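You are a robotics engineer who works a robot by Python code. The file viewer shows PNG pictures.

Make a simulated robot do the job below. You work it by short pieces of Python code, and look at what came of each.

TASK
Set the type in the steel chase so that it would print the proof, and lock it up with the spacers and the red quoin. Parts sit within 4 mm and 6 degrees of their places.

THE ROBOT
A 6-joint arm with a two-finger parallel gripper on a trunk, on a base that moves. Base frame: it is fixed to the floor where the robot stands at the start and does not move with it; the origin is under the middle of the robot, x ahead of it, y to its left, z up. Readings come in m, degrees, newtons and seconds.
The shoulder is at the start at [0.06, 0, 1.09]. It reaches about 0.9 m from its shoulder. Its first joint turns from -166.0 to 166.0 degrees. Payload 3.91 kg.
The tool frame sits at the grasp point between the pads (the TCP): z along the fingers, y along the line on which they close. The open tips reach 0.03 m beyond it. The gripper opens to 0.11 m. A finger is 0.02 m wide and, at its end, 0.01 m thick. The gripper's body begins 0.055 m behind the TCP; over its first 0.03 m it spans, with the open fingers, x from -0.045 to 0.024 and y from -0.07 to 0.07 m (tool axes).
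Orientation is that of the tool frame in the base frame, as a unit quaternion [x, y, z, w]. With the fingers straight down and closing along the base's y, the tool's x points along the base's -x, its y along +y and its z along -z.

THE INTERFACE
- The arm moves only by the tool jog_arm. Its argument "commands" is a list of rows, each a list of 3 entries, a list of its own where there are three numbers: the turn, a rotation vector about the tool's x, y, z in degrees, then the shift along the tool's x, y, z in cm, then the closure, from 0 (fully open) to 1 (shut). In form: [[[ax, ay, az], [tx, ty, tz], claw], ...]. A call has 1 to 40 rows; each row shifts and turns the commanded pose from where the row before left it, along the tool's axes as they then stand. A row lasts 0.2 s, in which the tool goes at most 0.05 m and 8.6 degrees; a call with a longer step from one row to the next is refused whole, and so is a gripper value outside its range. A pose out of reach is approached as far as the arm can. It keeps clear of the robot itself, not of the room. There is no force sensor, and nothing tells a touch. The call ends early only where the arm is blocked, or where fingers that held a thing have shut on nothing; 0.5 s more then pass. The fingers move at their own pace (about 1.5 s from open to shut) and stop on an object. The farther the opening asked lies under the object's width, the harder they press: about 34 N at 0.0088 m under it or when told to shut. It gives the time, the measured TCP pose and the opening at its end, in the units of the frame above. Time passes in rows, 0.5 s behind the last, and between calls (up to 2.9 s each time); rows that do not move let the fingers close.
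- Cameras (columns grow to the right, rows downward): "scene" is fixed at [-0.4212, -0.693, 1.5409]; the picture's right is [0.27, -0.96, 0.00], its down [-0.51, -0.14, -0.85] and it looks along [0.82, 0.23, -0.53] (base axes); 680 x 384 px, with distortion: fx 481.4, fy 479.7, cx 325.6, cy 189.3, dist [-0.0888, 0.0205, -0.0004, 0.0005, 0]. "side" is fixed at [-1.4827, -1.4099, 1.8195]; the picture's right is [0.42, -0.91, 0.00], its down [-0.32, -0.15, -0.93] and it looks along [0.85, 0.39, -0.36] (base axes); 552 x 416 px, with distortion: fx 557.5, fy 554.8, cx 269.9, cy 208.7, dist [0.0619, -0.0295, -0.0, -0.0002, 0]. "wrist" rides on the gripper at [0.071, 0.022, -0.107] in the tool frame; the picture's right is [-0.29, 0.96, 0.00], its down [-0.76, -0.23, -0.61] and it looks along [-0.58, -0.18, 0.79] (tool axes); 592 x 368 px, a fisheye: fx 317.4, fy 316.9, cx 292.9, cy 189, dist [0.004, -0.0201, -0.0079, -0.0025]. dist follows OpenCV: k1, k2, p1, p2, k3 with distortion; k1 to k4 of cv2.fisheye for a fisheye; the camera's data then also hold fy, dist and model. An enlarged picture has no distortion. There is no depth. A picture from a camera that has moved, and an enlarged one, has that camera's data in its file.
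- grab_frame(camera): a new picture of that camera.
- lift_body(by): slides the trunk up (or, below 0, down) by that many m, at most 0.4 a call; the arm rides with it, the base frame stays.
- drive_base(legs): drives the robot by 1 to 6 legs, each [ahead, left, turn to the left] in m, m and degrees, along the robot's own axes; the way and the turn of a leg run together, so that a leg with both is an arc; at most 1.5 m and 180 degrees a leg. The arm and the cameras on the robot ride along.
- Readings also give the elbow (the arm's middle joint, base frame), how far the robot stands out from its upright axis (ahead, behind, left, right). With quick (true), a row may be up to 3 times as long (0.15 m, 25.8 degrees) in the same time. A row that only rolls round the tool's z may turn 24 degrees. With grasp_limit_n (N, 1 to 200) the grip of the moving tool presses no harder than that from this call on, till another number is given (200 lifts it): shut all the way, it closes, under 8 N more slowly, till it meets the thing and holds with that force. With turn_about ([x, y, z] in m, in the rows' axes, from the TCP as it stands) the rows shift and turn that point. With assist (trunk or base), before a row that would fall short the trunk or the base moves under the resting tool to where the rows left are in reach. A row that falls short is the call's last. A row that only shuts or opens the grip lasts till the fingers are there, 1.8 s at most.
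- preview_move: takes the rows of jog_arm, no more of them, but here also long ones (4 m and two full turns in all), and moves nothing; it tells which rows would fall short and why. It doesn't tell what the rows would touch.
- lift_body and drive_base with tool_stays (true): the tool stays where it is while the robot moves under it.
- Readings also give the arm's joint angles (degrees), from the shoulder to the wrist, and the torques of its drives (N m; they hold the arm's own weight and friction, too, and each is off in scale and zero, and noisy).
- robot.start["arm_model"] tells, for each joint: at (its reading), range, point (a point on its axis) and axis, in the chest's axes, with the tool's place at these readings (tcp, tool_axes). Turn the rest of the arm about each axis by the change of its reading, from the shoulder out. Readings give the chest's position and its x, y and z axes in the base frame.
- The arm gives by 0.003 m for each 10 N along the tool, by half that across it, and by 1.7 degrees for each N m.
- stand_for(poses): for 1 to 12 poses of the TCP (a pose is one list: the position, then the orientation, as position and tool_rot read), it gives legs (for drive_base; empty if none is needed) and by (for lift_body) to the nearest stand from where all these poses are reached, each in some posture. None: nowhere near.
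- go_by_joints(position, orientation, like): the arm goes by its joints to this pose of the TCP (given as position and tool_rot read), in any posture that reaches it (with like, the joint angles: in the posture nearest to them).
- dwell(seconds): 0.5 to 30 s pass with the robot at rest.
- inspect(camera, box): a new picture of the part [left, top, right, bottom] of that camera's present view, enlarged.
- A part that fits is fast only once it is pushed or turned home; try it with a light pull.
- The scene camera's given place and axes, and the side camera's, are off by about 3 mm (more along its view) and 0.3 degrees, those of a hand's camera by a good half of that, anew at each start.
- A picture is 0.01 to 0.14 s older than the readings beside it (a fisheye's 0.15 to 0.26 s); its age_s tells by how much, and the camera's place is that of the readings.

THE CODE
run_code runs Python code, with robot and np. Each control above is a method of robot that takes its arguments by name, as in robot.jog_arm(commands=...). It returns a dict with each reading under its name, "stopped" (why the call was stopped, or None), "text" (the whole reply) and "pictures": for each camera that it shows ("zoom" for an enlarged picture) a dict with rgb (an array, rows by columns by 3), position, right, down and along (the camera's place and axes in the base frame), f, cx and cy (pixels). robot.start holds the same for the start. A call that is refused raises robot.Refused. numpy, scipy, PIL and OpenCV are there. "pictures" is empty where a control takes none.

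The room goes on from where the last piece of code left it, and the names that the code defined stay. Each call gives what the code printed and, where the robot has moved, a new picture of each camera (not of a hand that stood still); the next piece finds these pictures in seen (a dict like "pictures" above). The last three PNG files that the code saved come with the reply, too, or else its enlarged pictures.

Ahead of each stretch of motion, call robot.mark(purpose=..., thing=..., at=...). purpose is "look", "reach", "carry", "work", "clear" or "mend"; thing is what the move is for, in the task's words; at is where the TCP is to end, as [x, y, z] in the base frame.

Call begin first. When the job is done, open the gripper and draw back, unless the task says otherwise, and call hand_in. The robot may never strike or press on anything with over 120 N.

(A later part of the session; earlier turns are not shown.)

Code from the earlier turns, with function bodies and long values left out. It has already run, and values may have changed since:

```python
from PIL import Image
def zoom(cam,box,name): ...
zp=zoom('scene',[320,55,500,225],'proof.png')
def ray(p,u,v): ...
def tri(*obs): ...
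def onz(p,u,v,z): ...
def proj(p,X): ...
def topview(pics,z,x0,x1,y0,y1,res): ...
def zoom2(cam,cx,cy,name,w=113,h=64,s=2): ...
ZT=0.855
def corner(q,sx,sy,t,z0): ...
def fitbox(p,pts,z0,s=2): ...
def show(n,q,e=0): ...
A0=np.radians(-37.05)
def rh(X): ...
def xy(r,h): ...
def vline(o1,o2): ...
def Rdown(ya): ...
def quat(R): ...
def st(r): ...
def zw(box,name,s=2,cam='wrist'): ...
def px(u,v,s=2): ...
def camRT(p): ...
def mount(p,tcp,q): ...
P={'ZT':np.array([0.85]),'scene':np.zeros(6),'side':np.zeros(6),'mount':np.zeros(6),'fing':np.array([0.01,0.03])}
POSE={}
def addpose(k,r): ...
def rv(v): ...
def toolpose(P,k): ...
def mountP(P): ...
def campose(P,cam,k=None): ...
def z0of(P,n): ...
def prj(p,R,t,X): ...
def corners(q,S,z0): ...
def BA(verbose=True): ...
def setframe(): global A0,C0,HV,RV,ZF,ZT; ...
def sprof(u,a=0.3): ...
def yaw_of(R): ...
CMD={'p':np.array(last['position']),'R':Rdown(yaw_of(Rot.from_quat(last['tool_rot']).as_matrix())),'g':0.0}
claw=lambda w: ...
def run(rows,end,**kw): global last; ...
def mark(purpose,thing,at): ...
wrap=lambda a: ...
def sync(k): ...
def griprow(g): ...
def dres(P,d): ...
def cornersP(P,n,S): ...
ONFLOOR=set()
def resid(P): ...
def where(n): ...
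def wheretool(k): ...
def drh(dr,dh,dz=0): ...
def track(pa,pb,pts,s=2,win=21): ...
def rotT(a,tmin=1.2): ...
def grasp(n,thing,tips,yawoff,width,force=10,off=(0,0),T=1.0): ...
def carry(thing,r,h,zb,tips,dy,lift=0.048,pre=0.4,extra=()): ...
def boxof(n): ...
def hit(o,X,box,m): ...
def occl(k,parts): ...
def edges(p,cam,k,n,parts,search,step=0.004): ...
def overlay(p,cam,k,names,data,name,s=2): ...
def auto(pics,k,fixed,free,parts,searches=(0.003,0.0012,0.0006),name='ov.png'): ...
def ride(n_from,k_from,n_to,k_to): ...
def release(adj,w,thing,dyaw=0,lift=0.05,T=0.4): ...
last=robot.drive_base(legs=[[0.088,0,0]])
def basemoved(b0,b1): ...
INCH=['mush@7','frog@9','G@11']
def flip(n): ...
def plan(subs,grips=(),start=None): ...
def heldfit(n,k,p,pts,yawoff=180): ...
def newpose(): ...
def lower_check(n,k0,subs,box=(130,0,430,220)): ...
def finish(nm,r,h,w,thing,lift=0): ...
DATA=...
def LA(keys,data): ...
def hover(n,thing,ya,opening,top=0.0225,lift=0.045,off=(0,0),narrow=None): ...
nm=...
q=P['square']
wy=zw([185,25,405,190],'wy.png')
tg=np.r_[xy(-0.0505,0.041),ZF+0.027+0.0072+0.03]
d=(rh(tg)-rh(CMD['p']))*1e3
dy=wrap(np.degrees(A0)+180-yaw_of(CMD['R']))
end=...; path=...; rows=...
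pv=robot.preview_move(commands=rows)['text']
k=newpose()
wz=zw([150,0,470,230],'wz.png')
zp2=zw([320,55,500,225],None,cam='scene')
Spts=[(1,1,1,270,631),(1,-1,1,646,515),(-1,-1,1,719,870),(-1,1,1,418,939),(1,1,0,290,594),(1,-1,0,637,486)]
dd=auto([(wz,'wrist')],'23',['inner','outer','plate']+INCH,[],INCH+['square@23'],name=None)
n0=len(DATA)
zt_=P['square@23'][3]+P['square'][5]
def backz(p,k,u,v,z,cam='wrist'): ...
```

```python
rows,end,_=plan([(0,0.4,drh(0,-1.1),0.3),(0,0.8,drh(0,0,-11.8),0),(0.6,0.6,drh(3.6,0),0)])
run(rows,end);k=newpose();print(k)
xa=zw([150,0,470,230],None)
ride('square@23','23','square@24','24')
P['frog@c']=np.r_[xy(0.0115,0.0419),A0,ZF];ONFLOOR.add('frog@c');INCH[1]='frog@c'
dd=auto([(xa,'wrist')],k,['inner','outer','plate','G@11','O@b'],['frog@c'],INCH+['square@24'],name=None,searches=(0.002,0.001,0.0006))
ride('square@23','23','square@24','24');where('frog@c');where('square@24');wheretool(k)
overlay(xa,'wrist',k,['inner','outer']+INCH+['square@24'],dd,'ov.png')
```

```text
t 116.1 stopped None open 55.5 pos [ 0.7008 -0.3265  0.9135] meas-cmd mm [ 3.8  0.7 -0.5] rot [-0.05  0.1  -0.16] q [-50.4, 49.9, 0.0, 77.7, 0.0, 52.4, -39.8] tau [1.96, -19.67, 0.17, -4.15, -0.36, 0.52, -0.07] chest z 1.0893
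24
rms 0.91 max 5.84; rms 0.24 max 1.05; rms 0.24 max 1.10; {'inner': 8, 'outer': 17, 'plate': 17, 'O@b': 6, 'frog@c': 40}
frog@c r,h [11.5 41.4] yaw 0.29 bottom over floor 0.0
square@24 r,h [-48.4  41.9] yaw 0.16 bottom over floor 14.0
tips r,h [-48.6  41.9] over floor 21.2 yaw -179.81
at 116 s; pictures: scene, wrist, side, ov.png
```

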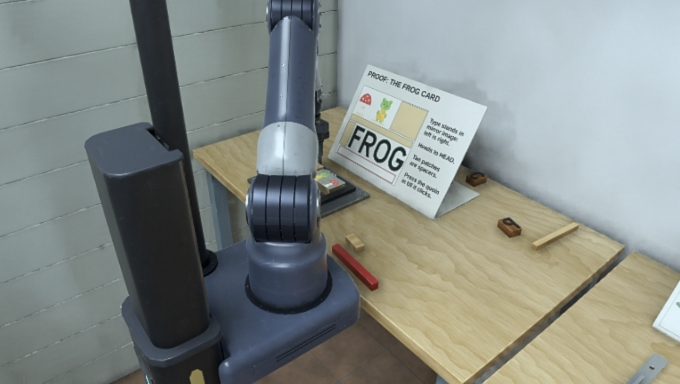

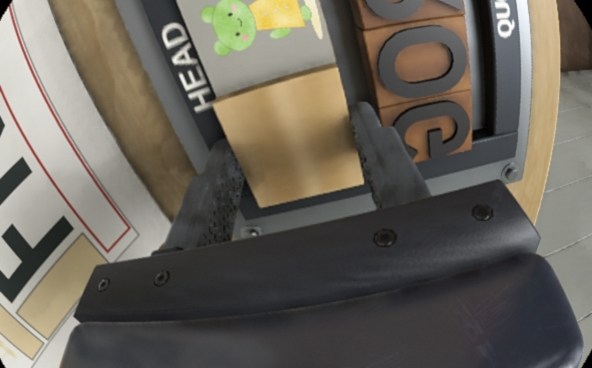

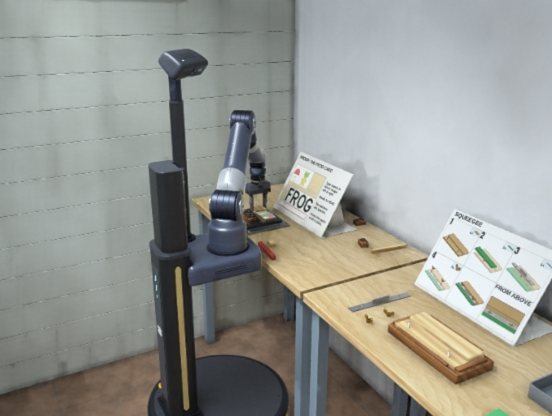

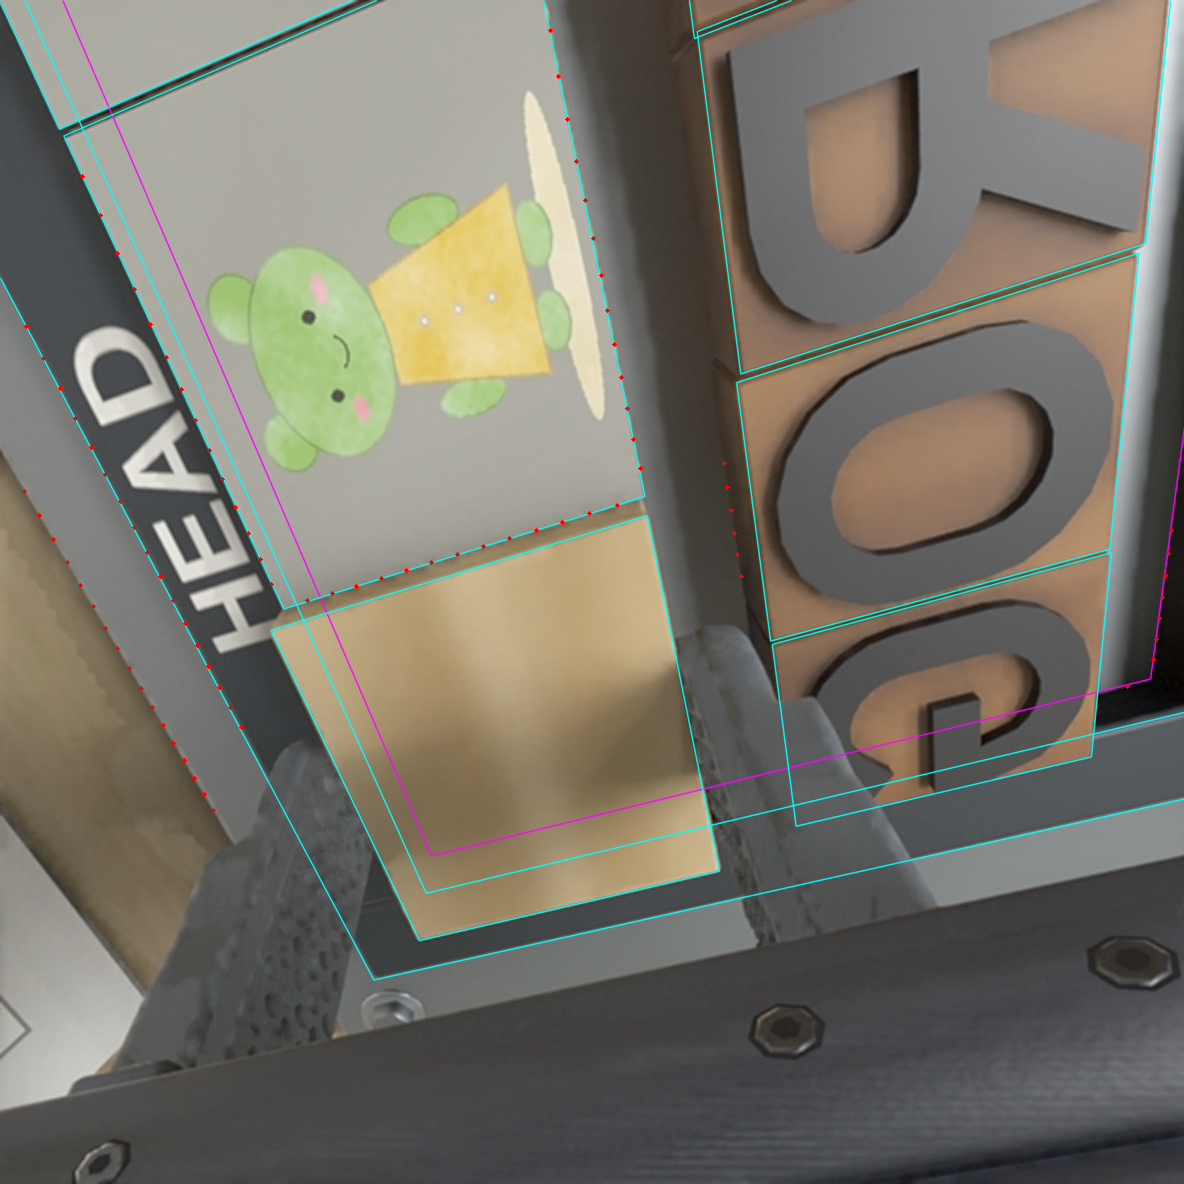

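```python
nm,k,_=lower_check('square','24',[(0,0.4,drh(-1.2,-0.9),-0.1),(0.2,0.6,drh(0,0,-7.0),0),(0.6,0.4,drh(0,0.7),0)],box=(150,0,470,230))
```

```text
t 117.2 stopped None open 55.5 pos [ 0.6998 -0.3256  0.9051] meas-cmd mm [ 2.2  0.6 -1.9] rot [-0.2   0.15 -0.06] q [-50.4, 50.7, 0.0, 77.7, 0.0, 51.7, -39.8] tau [2.26, -18.61, 0.13, -4.97, -0.36, 0.21, -0.05] chest z 1.0893
rms 1.40 max 8.91; rms 0.28 max 1.81; rms 0.26 max 1.38; {'inner': 2, 'outer': 16, 'plate': 16, 'frog@c': 40, 'O@b': 3}
square@25 r,h [-48.5  41.3] yaw 0.15 bottom over floor 7.7
tips r,h [-48.7  41.2] over floor 14.9 yaw -179.82
at 117 s; pictures: scene, wrist, side, ov.png
```

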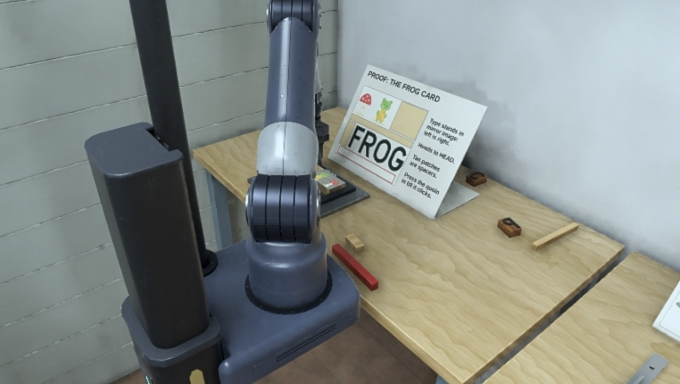

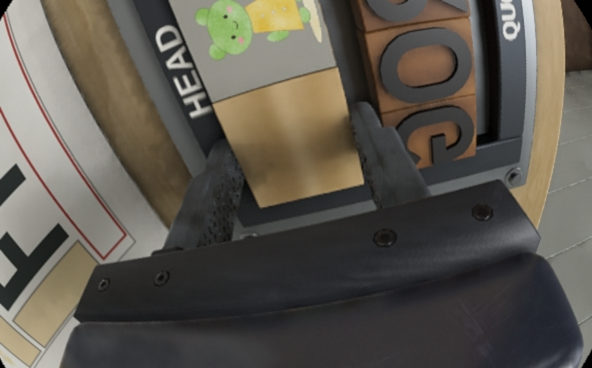

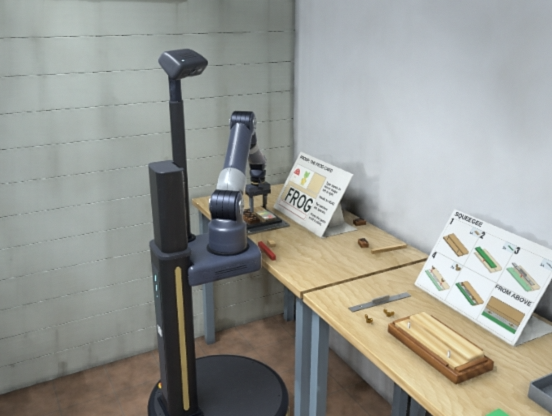

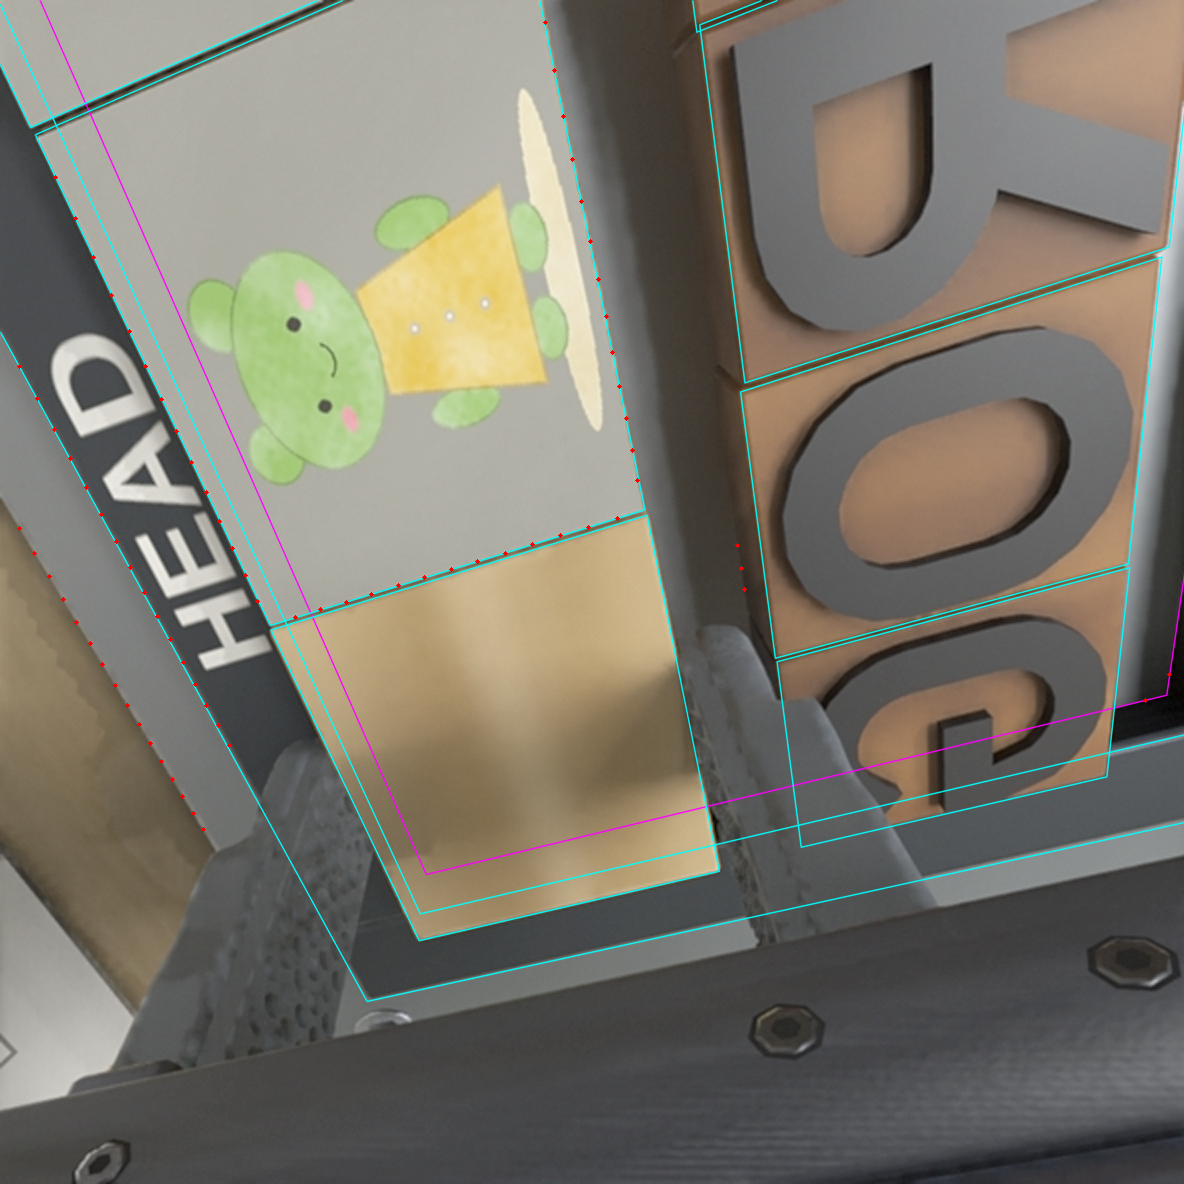

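```python
release((-0.2,1.0,-1.0),0.061,'square spacer',-0.1,lift=0)
P[nm]=np.r_[xy(-0.0487,0.0419),A0,ZF];ONFLOOR.add(nm);INCH.append(nm)
k=newpose();xb=zw([150,0,470,230],None)
dd=auto([(xb,'wrist')],k,['inner','outer','plate','G@11','O@b','frog@c'],[],INCH,name=None)
overlay(xb,'wrist',k,['inner','outer']+INCH,dd,'ov.png');kb=k
hover('small','small spacer',wrap(np.degrees(P['small'][2])-yaw_of(CMD['R'])),0.066,top=0.017,lift=0.04);k=newpose();print(k)
xc=zw([185,45,405,200],'xc.png')
```

```text
t 118.3 stopped None open 61.4 pos [ 0.699  -0.3278  0.9054] meas-cmd mm [ 0.5 -1.2 -0.6] rot [-0.2   0.15  0.04] q [-50.3, 50.9, 0.0, 77.6, 0.0, 51.7, -39.9] tau [0.32, -19.2, 0.16, -4.83, -0.15, -0.05, 0.05] chest z 1.0893
rms 2.12 max 10.42; rms 0.97 max 4.60; rms 0.16 max 0.57; {'inner': 2, 'outer': 15, 'plate': 14, 'O@b': 1, 'frog@c': 27}
t 122.4 stopped None open 66.4 pos [ 0.4341 -0.5188  0.9108] meas-cmd mm [ 1.9  0.6 -0.2] rot [ 0.    0.   -0.15] q [-18.5, 24.8, 0.0, 130.2, 0.3, 25.0, 27.8] tau [0.85, -8.65, 0.12, -2.02, -0.09, -0.06, 0.02] chest z 1.0908
27
at 122 s; pictures: scene, wrist, side, ov.png, xc.png
```

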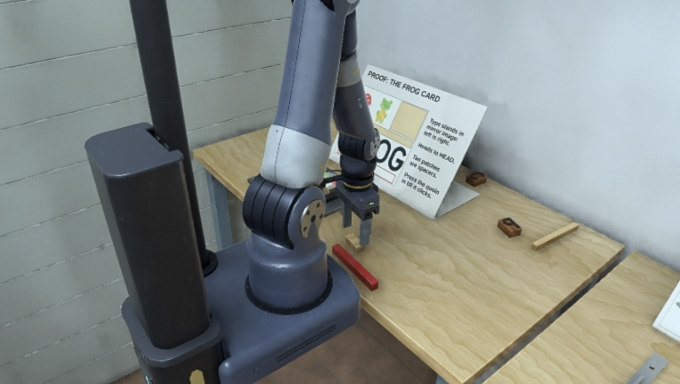

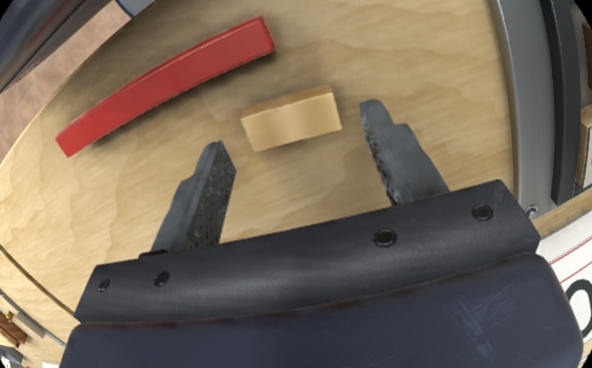

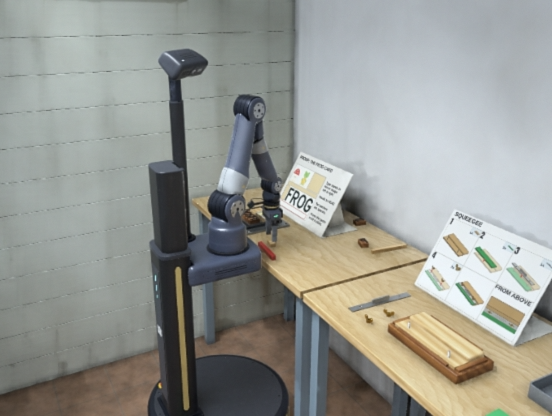

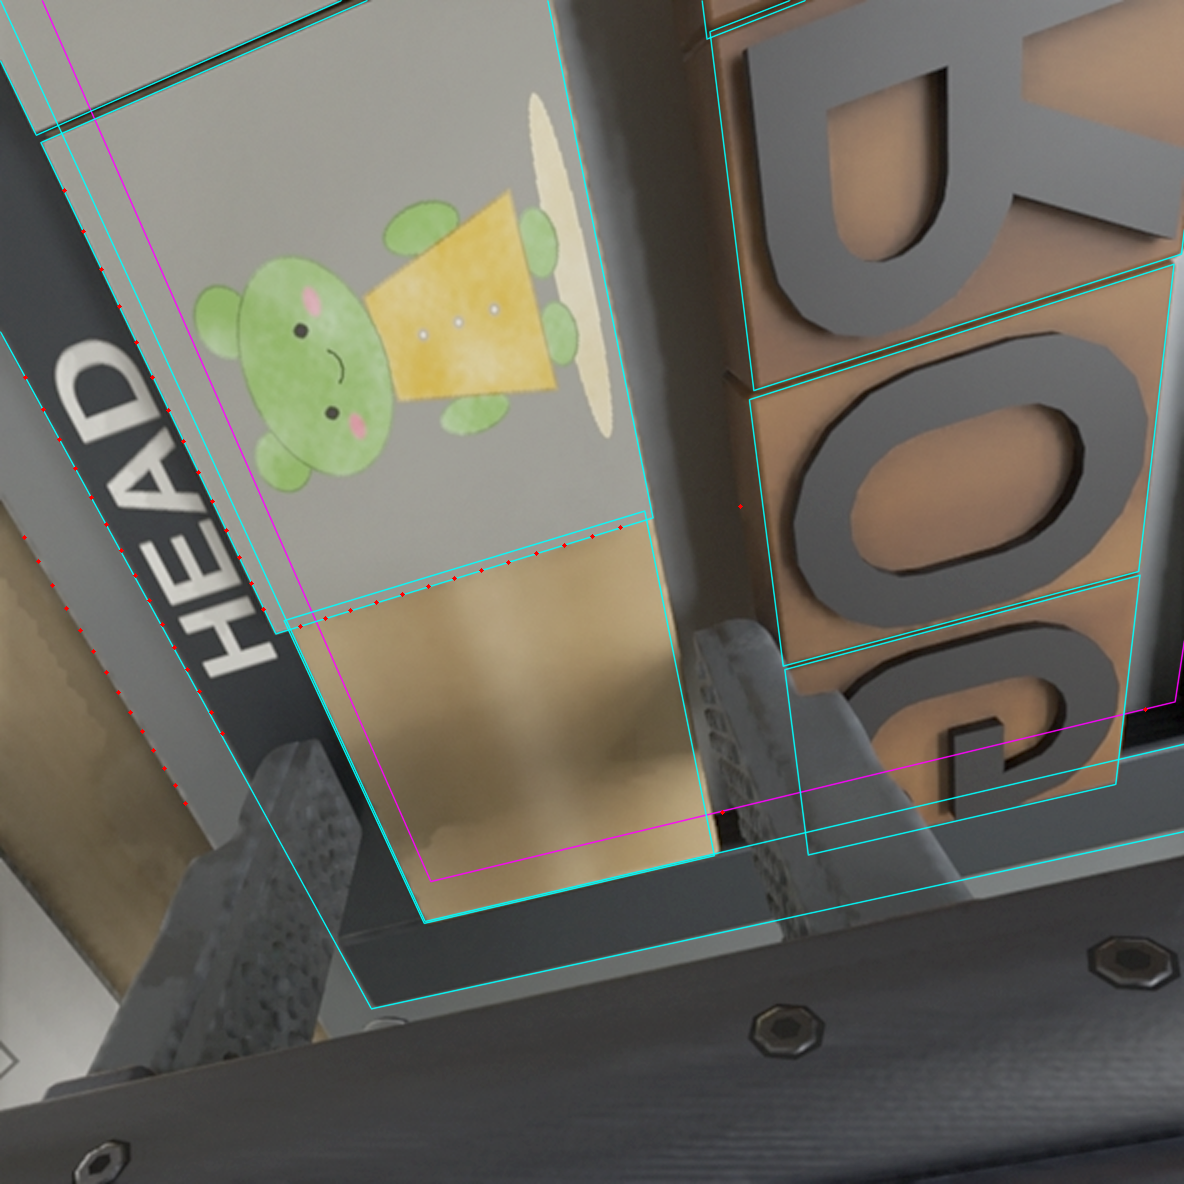

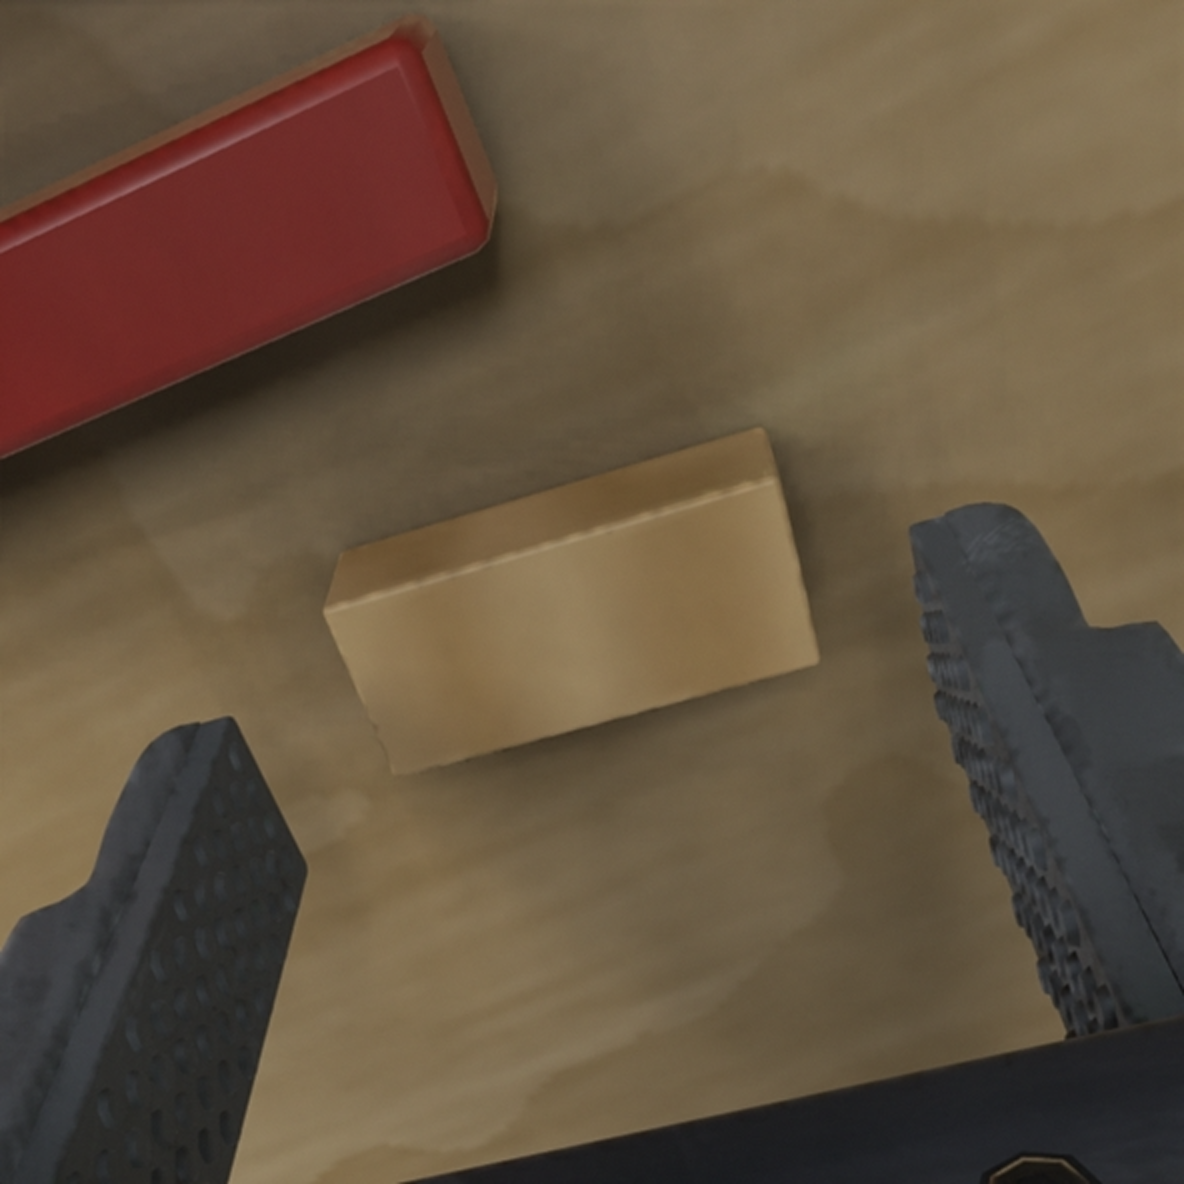

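```python
LA(['pose_27'],[(xc,'wrist','27','small',[(-1,-1,1,323,610),(-1,1,1,778,478),(1,1,1,821,662),(1,-1,1,395,776),(-1,-1,0,341,553),(-1,1,0,766,426)],2)])
sync('27')
xq=zw([40,0,290,170],None)
grasp('small','small spacer',0.005,0,0.0494)
carry('small spacer',69.0,-26.3,26,5,wrap(np.degrees(A0)-yaw_of(CMD['R'])));k=newpose();print(k)
xd=zw([170,0,500,220],'xd.png')
```

```text
rms 0.45 max 0.93; true-cmd [1.1875 0.2878 0.0603] yaw -0.12314414584491828
t 125.9 stopped None open 49.4 pos [ 0.4329 -0.5201  0.8855] meas-cmd mm [ 0.7 -0.7  0.5] rot [-0.01  0.26 -0.15] q [-18.5, 31.0, 0.0, 130.4, -0.2, 18.8, 28.1] tau [-0.31, -8.66, -0.01, -1.81, 0.08, -0.05, 0.04] chest z 1.0909
t 130.0 stopped None open 49.4 pos [ 0.5744 -0.382   0.9218] meas-cmd mm [ 0.1 -2.4 -0.8] rot [-0.1  -0.05 -0.27] q [-46.8, 34.8, 0.0, 105.8, -0.1, 39.2, 137.0] tau [0.93, -14.27, 0.16, -4.22, 0.03, 0.11, -0.02] chest z 1.0908
28
at 130 s; pictures: scene, wrist, side, xd.png
```

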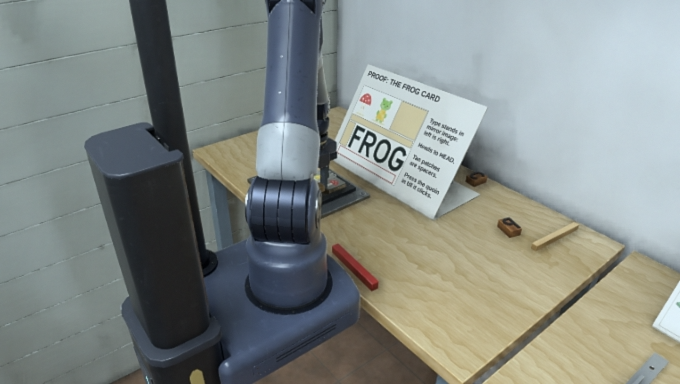

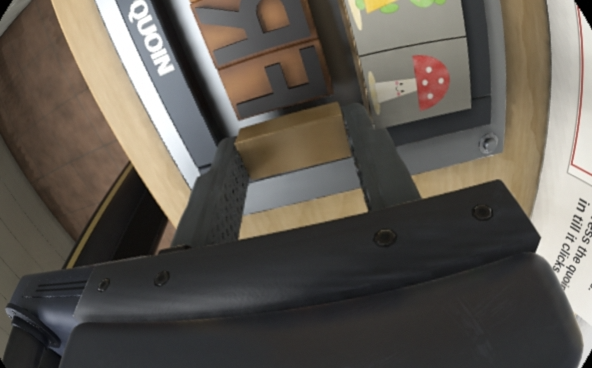

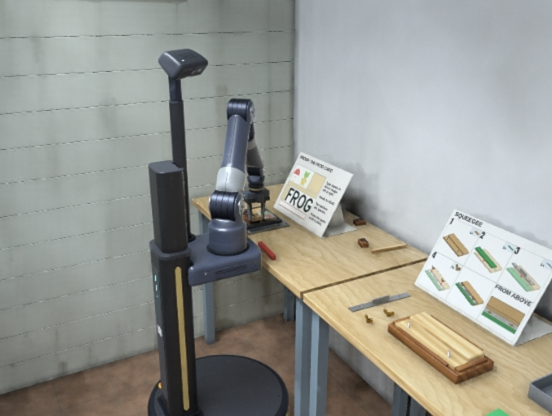

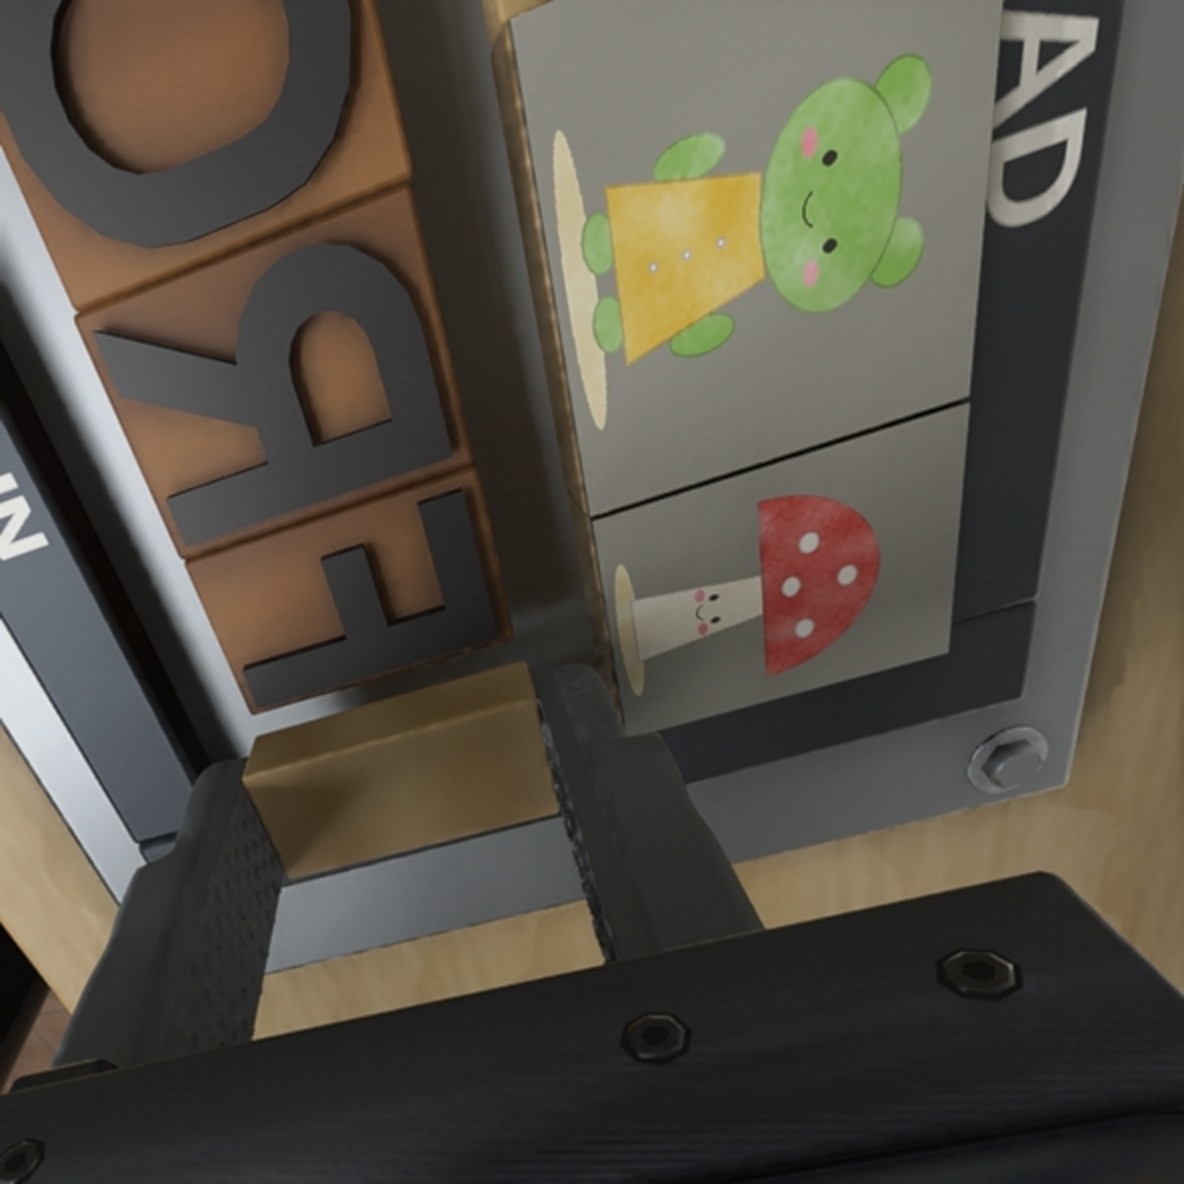

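```python
Mpts=[(-1,-1,1,243,780),(-1,1,1,535,698),(1,1,1,560,812),(1,-1,1,290,879),(-1,-1,0,255,739),(-1,1,0,526,660)]
heldfit('small','28',xd,Mpts,0)
dd=auto([(xd,'wrist')],'28',['inner','outer','plate'],[],INCH+['small@28'],name=None)
P['mush@b']=P['mush@7'].copy();ONFLOOR.add('mush@b');INCH[0]='mush@b'
n0=len(DATA)
LA(['pose_28','frog@c','mush@b','F@21','R@17'],dd+[(xd,'wrist','28','frog@c',[(-1,-1,1,510,20),(1,-1,1,590,515),(1,1,1,969,397)],2),
(xd,'wrist','28','mush@b',[(-1,1,1,969,403),(1,1,1,949,652),(-1,-1,1,591,521)],2),(xd,'wrist','28','O@b',[(1,1,1,412,180),(1,-1,1,77,309)],2),
(xd,'wrist','28','F@21',[(-1,1,1,474,467),(-1,-1,1,184,562),(1,1,1,513,639),(1,-1,1,253,715)],2),(xd,'wrist','28','R@17',[(-1,1,1,409,187),(-1,-1,1,73,317),(1,1,1,471,461),(1,-1,1,182,557)],2)]);del DATA[n0:]
for n in INCH:where(n)
heldfit('small','28',xd,Mpts,0);wheretool('28');print(rh(CMD['p'])*1e3)
```

```text
in hand x,y,depth,yaw [-0.3163 -0.0083  5.1169  0.653 ] res max 1.2
small@28 r,h [ 71.2 -24.7] yaw -0.24 bottom over floor 25.1
rms 0.95 max 7.48; rms 0.45 max 4.08; rms 0.45 max 3.99; {'inner': 19, 'outer': 47, 'plate': 72}
rms 0.57 max 4.31; mush@b r,h [60.9 42. ] yaw 0.07 bottom over floor 0.0
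frog@c r,h [11.9 41.8] yaw -0.05 bottom over floor 0.0
G@11 r,h [-62.6 -25.7] yaw 0.02 bottom over floor 0.0
O@b r,h [-25.7 -25.4] yaw -0.01 bottom over floor 0.0
R@17 r,h [ 10.8 -26.1] yaw -0.44 bottom over floor -0.0
F@21 r,h [ 43.1 -26.1] yaw -0.3 bottom over floor 0.0
square@25 r,h [-48.7  41.9] yaw 0.0 bottom over floor 0.0
in hand x,y,depth,yaw [-0.2284  0.0172  5.1174  1.264 ] res max 1.2
small@28 r,h [ 69.6 -25.3] yaw -0.39 bottom over floor 25.9
tips r,h [ 69.4 -25.3] over floor 31.0 yaw -0.47
[ 69.    -26.3   922.605]
at 130 s; pictures: none, as the robot has not moved
```

```python
def lower_check(n,k0,subs,box=(130,0,430,220),refs=()):
    rows,end,_=plan(subs);run(rows,end);assert last['stopped'] is None
    k=newpose();p=zw(box,None);nm=n+'@'+k
    # start from the earlier vision pose plus the commanded shift
    P['pose_'+k][3:]=toolpose(P,k0)[1]+sum(np.array(s[2]) for s in subs)-POSE[k][1]
    ride(n+'@'+k0,k0,nm,k)
    dd=auto([(p,'wrist')],k,['inner','outer','plate'],[],INCH+[nm],name=None,searches=(0.0025,0.001))
    dd=auto([(p,'wrist')],k,['inner','outer','plate']+INCH,[],INCH+[nm],name=None,searches=(0.0005,))
    ride(n+'@'+k0,k0,nm,k);where(nm);wheretool(k)
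    overlay(p,'wrist',k,['inner','outer']+INCH+[nm],dd,'ov.png')
    return nm,k,p
nm,k,_=lower_check('small','28',[(0,0.4,drh(-0.6,-0.7),0.3),(0,0.8,drh(0,0,-11.5),0)],box=(170,0,500,220))
```

```text
t 131.1 stopped None open 49.4 pos [ 0.5753 -0.3809  0.91  ] meas-cmd mm [ 1.2 -2.2 -1.1] rot [-0.15  0.05 -0.06] q [-46.9, 36.6, 0.0, 105.9, -0.2, 37.4, 136.7] tau [0.24, -14.18, 0.27, -3.67, -0.05, -0.07, 0.07] chest z 1.0908
rms 0.43 max 1.82; rms 0.43 max 2.01; {'inner': 15, 'outer': 57, 'plate': 25}
rms 0.42 max 2.97; {'inner': 15, 'outer': 58, 'plate': 26, 'mush@b': 22, 'frog@c': 23, 'O@b': 2, 'R@17': 8, 'F@21': 7}
small@29 r,h [ 69.2 -24.2] yaw 0.05 bottom over floor 14.4
tips r,h [ 69.  -24.2] over floor 19.5 yaw -0.02
at 131 s; pictures: scene, wrist, side, ov.png
```

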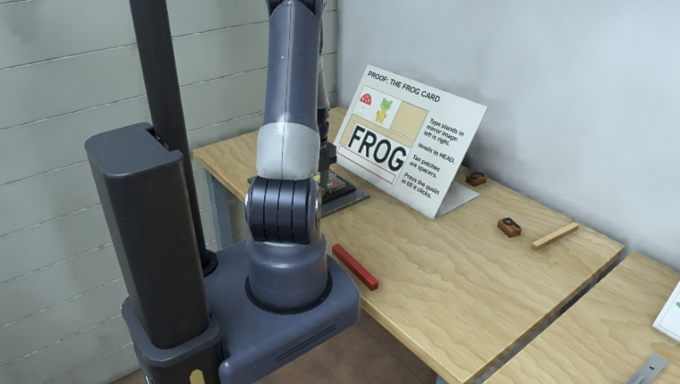

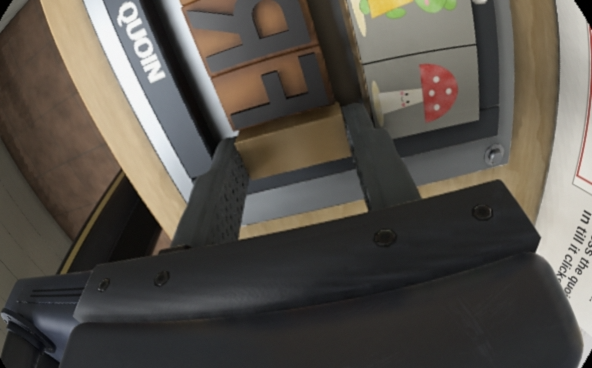

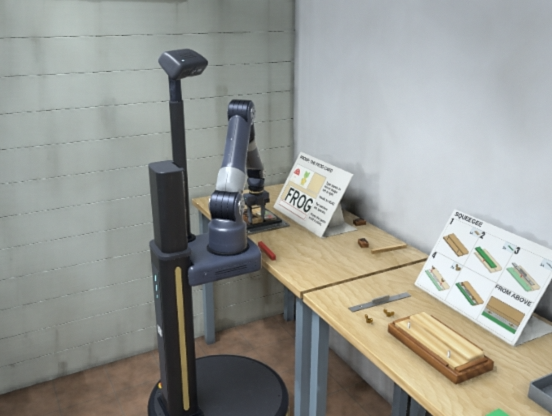

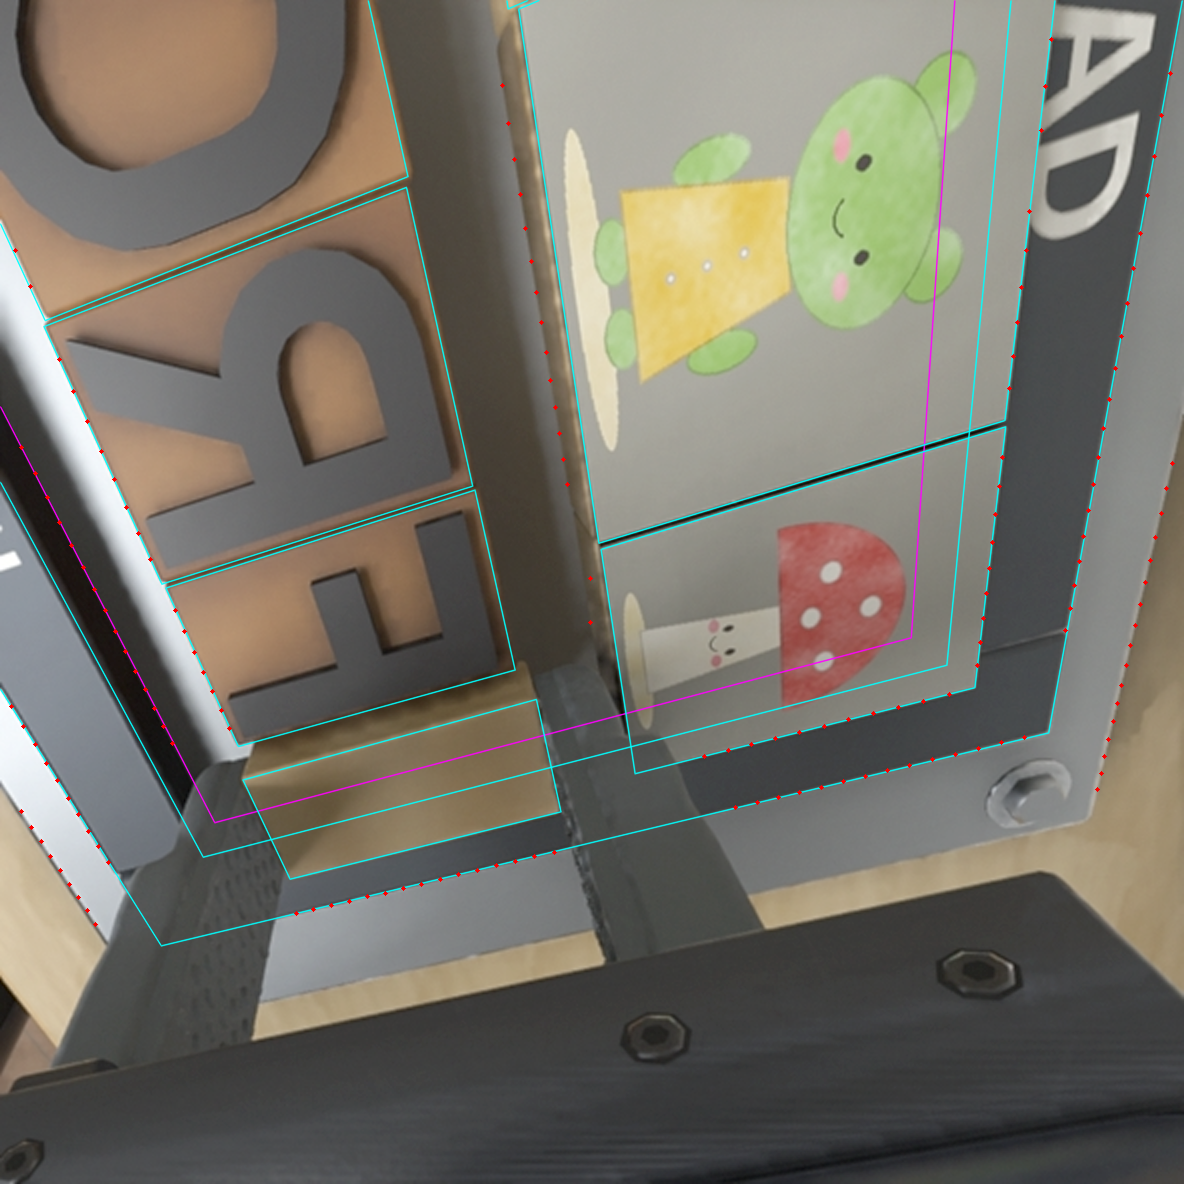

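```python
nm,k,_=lower_check('small','29',[(0,0.5,drh(-0.3,-2.1),0),(0,0.8,drh(0,0,-13.3),0)],box=(170,0,500,220))
finish(nm,69.0,-26.3,0.0545,'small spacer')
q=P['long'];tg=np.r_[q[:2],ZT+0.017+0.014+0.03];d=(rh(tg)-rh(CMD['p']))*1e3;dy=wrap(np.degrees(q[2])-yaw_of(CMD['R']))
rows,end,path=plan([(0,0.8,drh(0,0,45),0),(0.6,2.6,drh(d[0],0),dy),(2.1,2.1,drh(0,d[1]),0),(3.4,0.8,drh(0,0,d[2]-45),0)],[(1.2,claw(0.032))])
pv=robot.preview_move(commands=rows)['text'];assert pv.startswith('every row'),pv
assert all(p[1]<0.1 for p in path if p[0]<0.42)
mark('reach','long spacer',tg-[0,0,0.023]);run(rows,end);k=newpose();print(k)
xe=zw([190,0,400,230],'xe.png')
```

```text
t 132.1 stopped None open 49.4 pos [ 0.5726 -0.3776  0.8976] meas-cmd mm [ 0.  -0.4 -0.2] rot [-0.15  0.05 -0.06] q [-47.3, 38.5, 0.0, 106.2, -0.2, 35.3, 137.1] tau [0.37, -14.74, -0.06, -3.59, 0.08, -0.03, -0.04] chest z 1.0908
rms 0.26 max 1.71; rms 0.27 max 1.82; {'inner': 14, 'outer': 46, 'plate': 2}
rms 0.42 max 1.66; {'inner': 14, 'outer': 45, 'mush@b': 26, 'frog@c': 23, 'O@b': 4, 'R@17': 16, 'F@21': 14}
small@30 r,h [ 68.4 -27.4] yaw 0.12 bottom over floor 2.5
tips r,h [ 68.2 -27.4] over floor 7.6 yaw 0.05
adj (np.float64(0.5776789892538687), np.float64(1.1240521176539708), np.float64(-2.112721610013702))
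t 133.2 stopped None open 54.5 pos [ 0.5741 -0.3792  0.8953] meas-cmd mm [ 1.  -0.9 -0.4] rot [ 0.    0.26 -0.04] q [-46.9, 38.9, 0.0, 106.0, 0.1, 35.1, 136.6] tau [0.36, -15.12, 0.07, -3.37, -0.07, 0.05, 0.09] chest z 1.0907
t 139.2 stopped None open 33.2 pos [ 0.5805 -0.9756  0.9083] meas-cmd mm [-1.4 -1.6 -2.7] rot [-0.06  0.15 -0.14] q [17.5, 71.5, 0.0, 33.9, -0.1, 74.6, -11.1] tau [0.69, -25.5, 0.25, -6.36, 0.0, -0.04, 0.0] chest z 1.0905
31
at 139 s; pictures: scene, wrist, side, ov.png, xe.png
```

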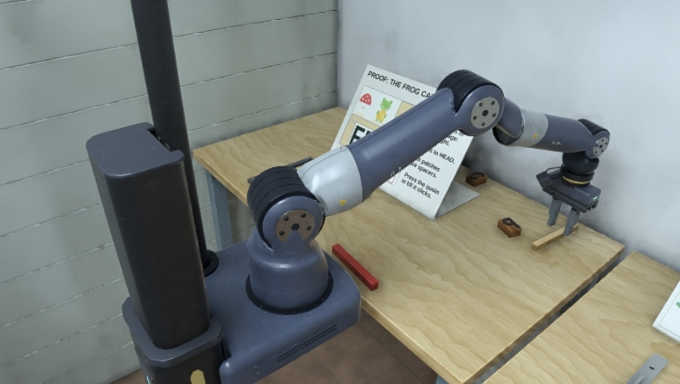

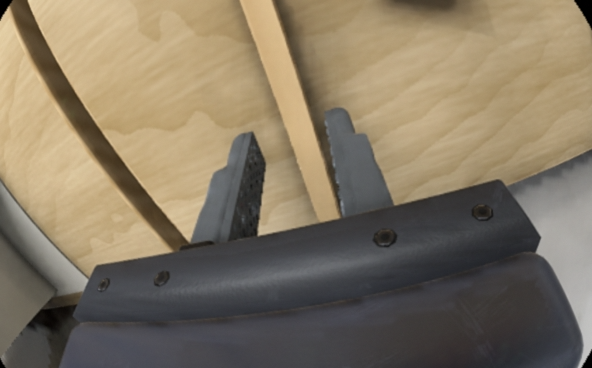

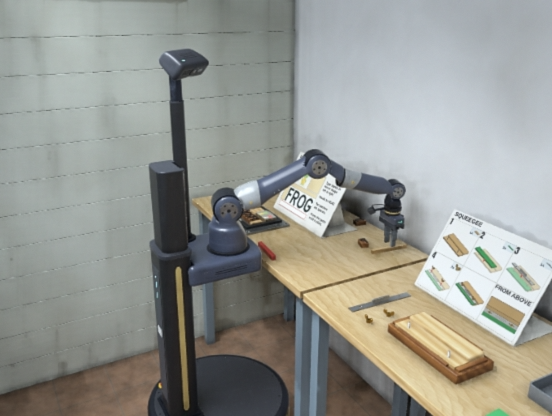

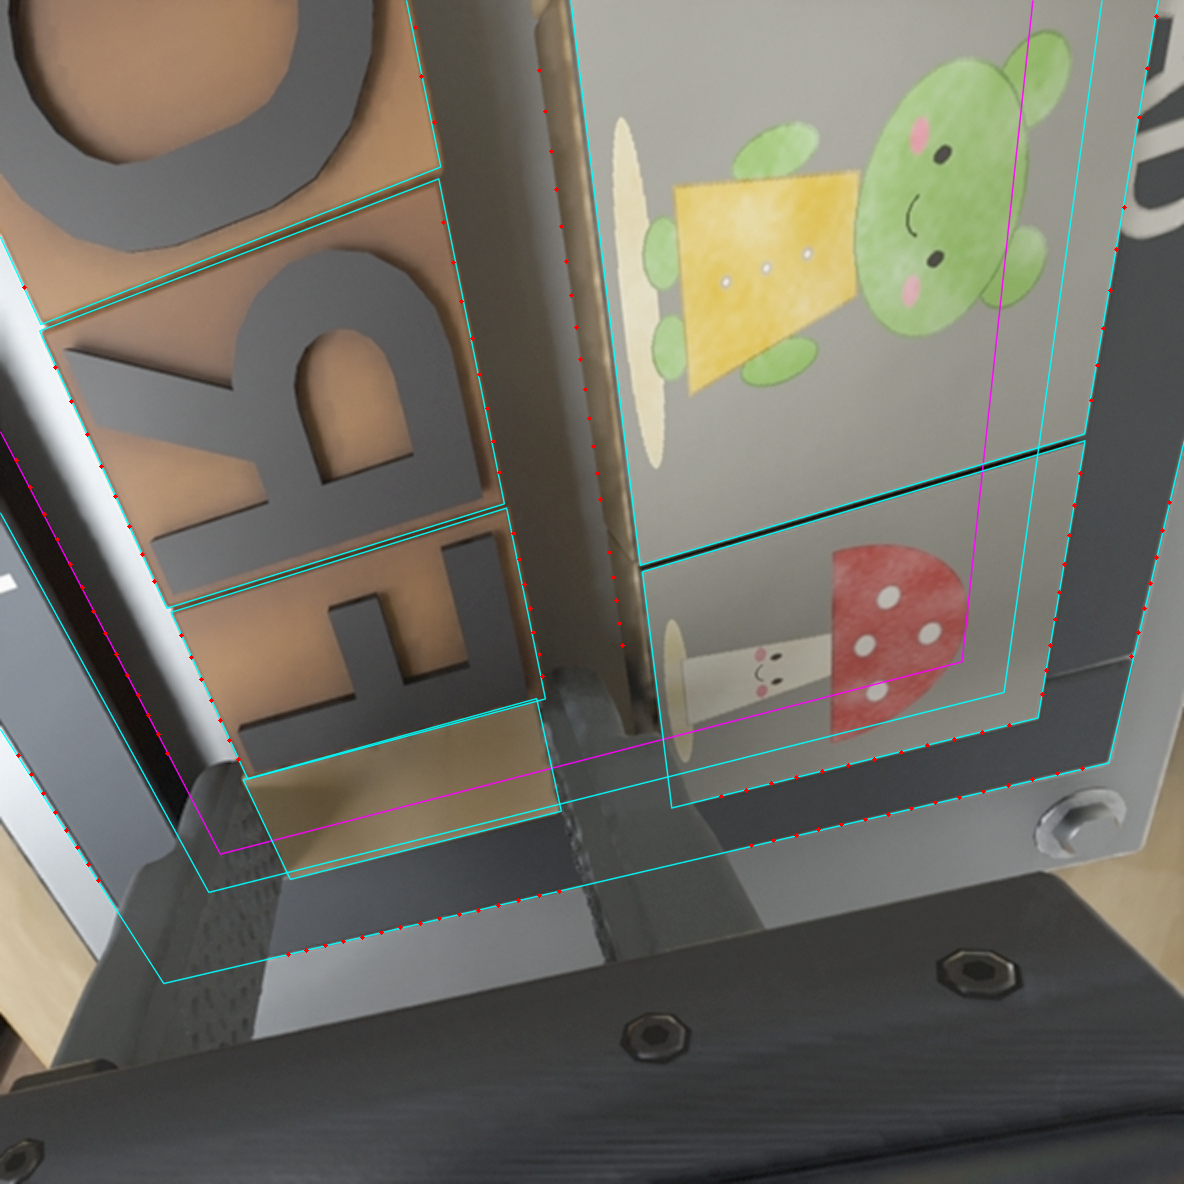

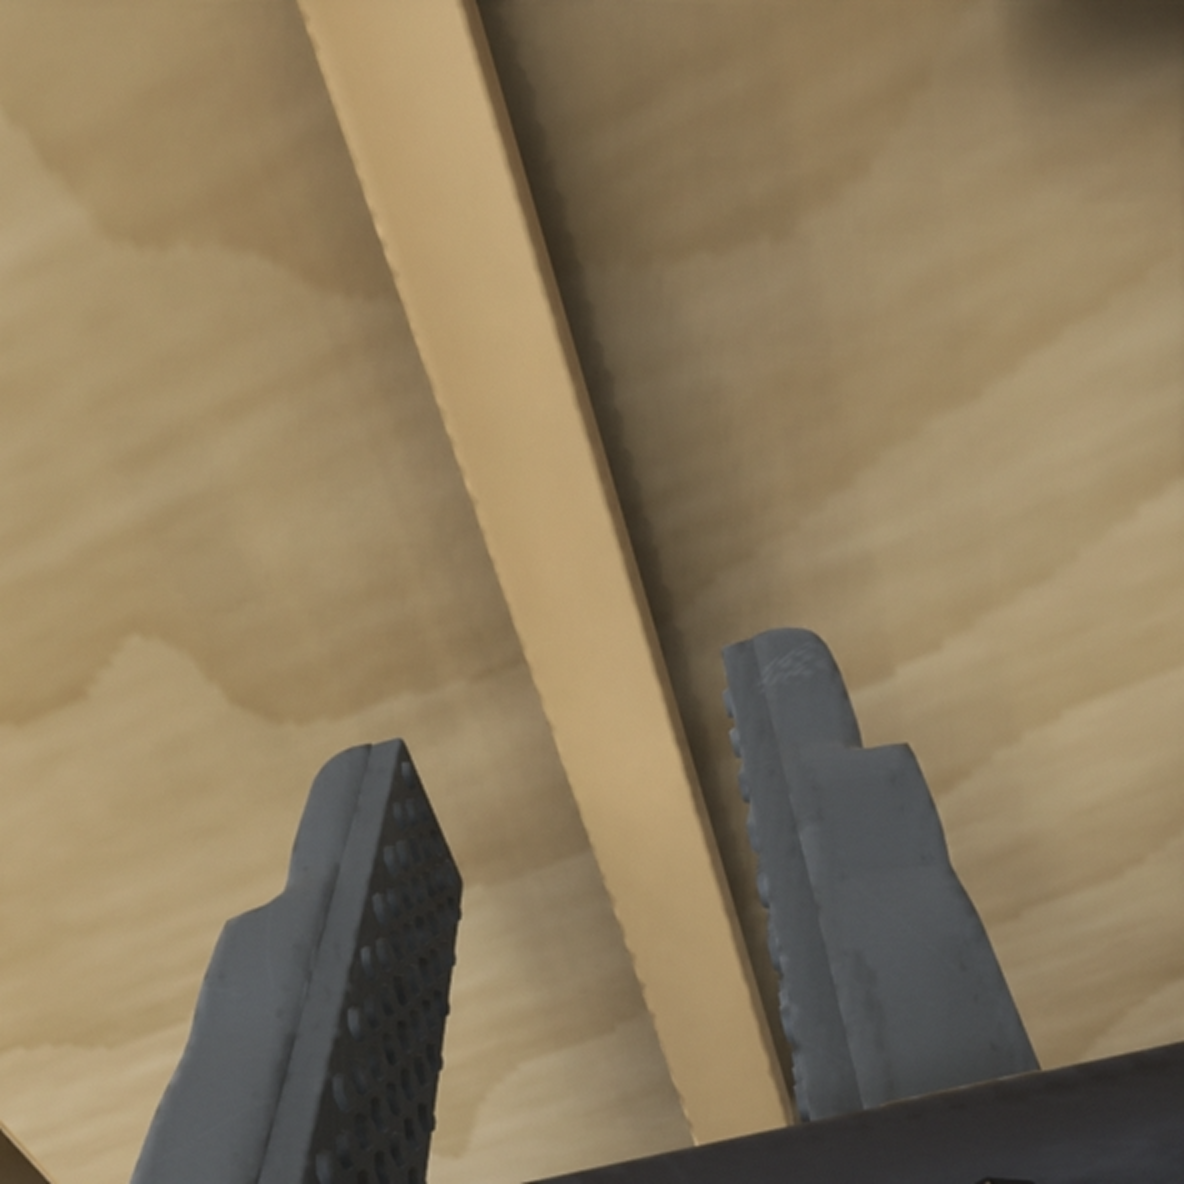

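```python
xf=zw([150,0,370,60],'xf.png');xg=zw([500,195,613,259],'xg.png',cam='scene')
```

```text
at 139 s; pictures: xf.png, xg.png
```

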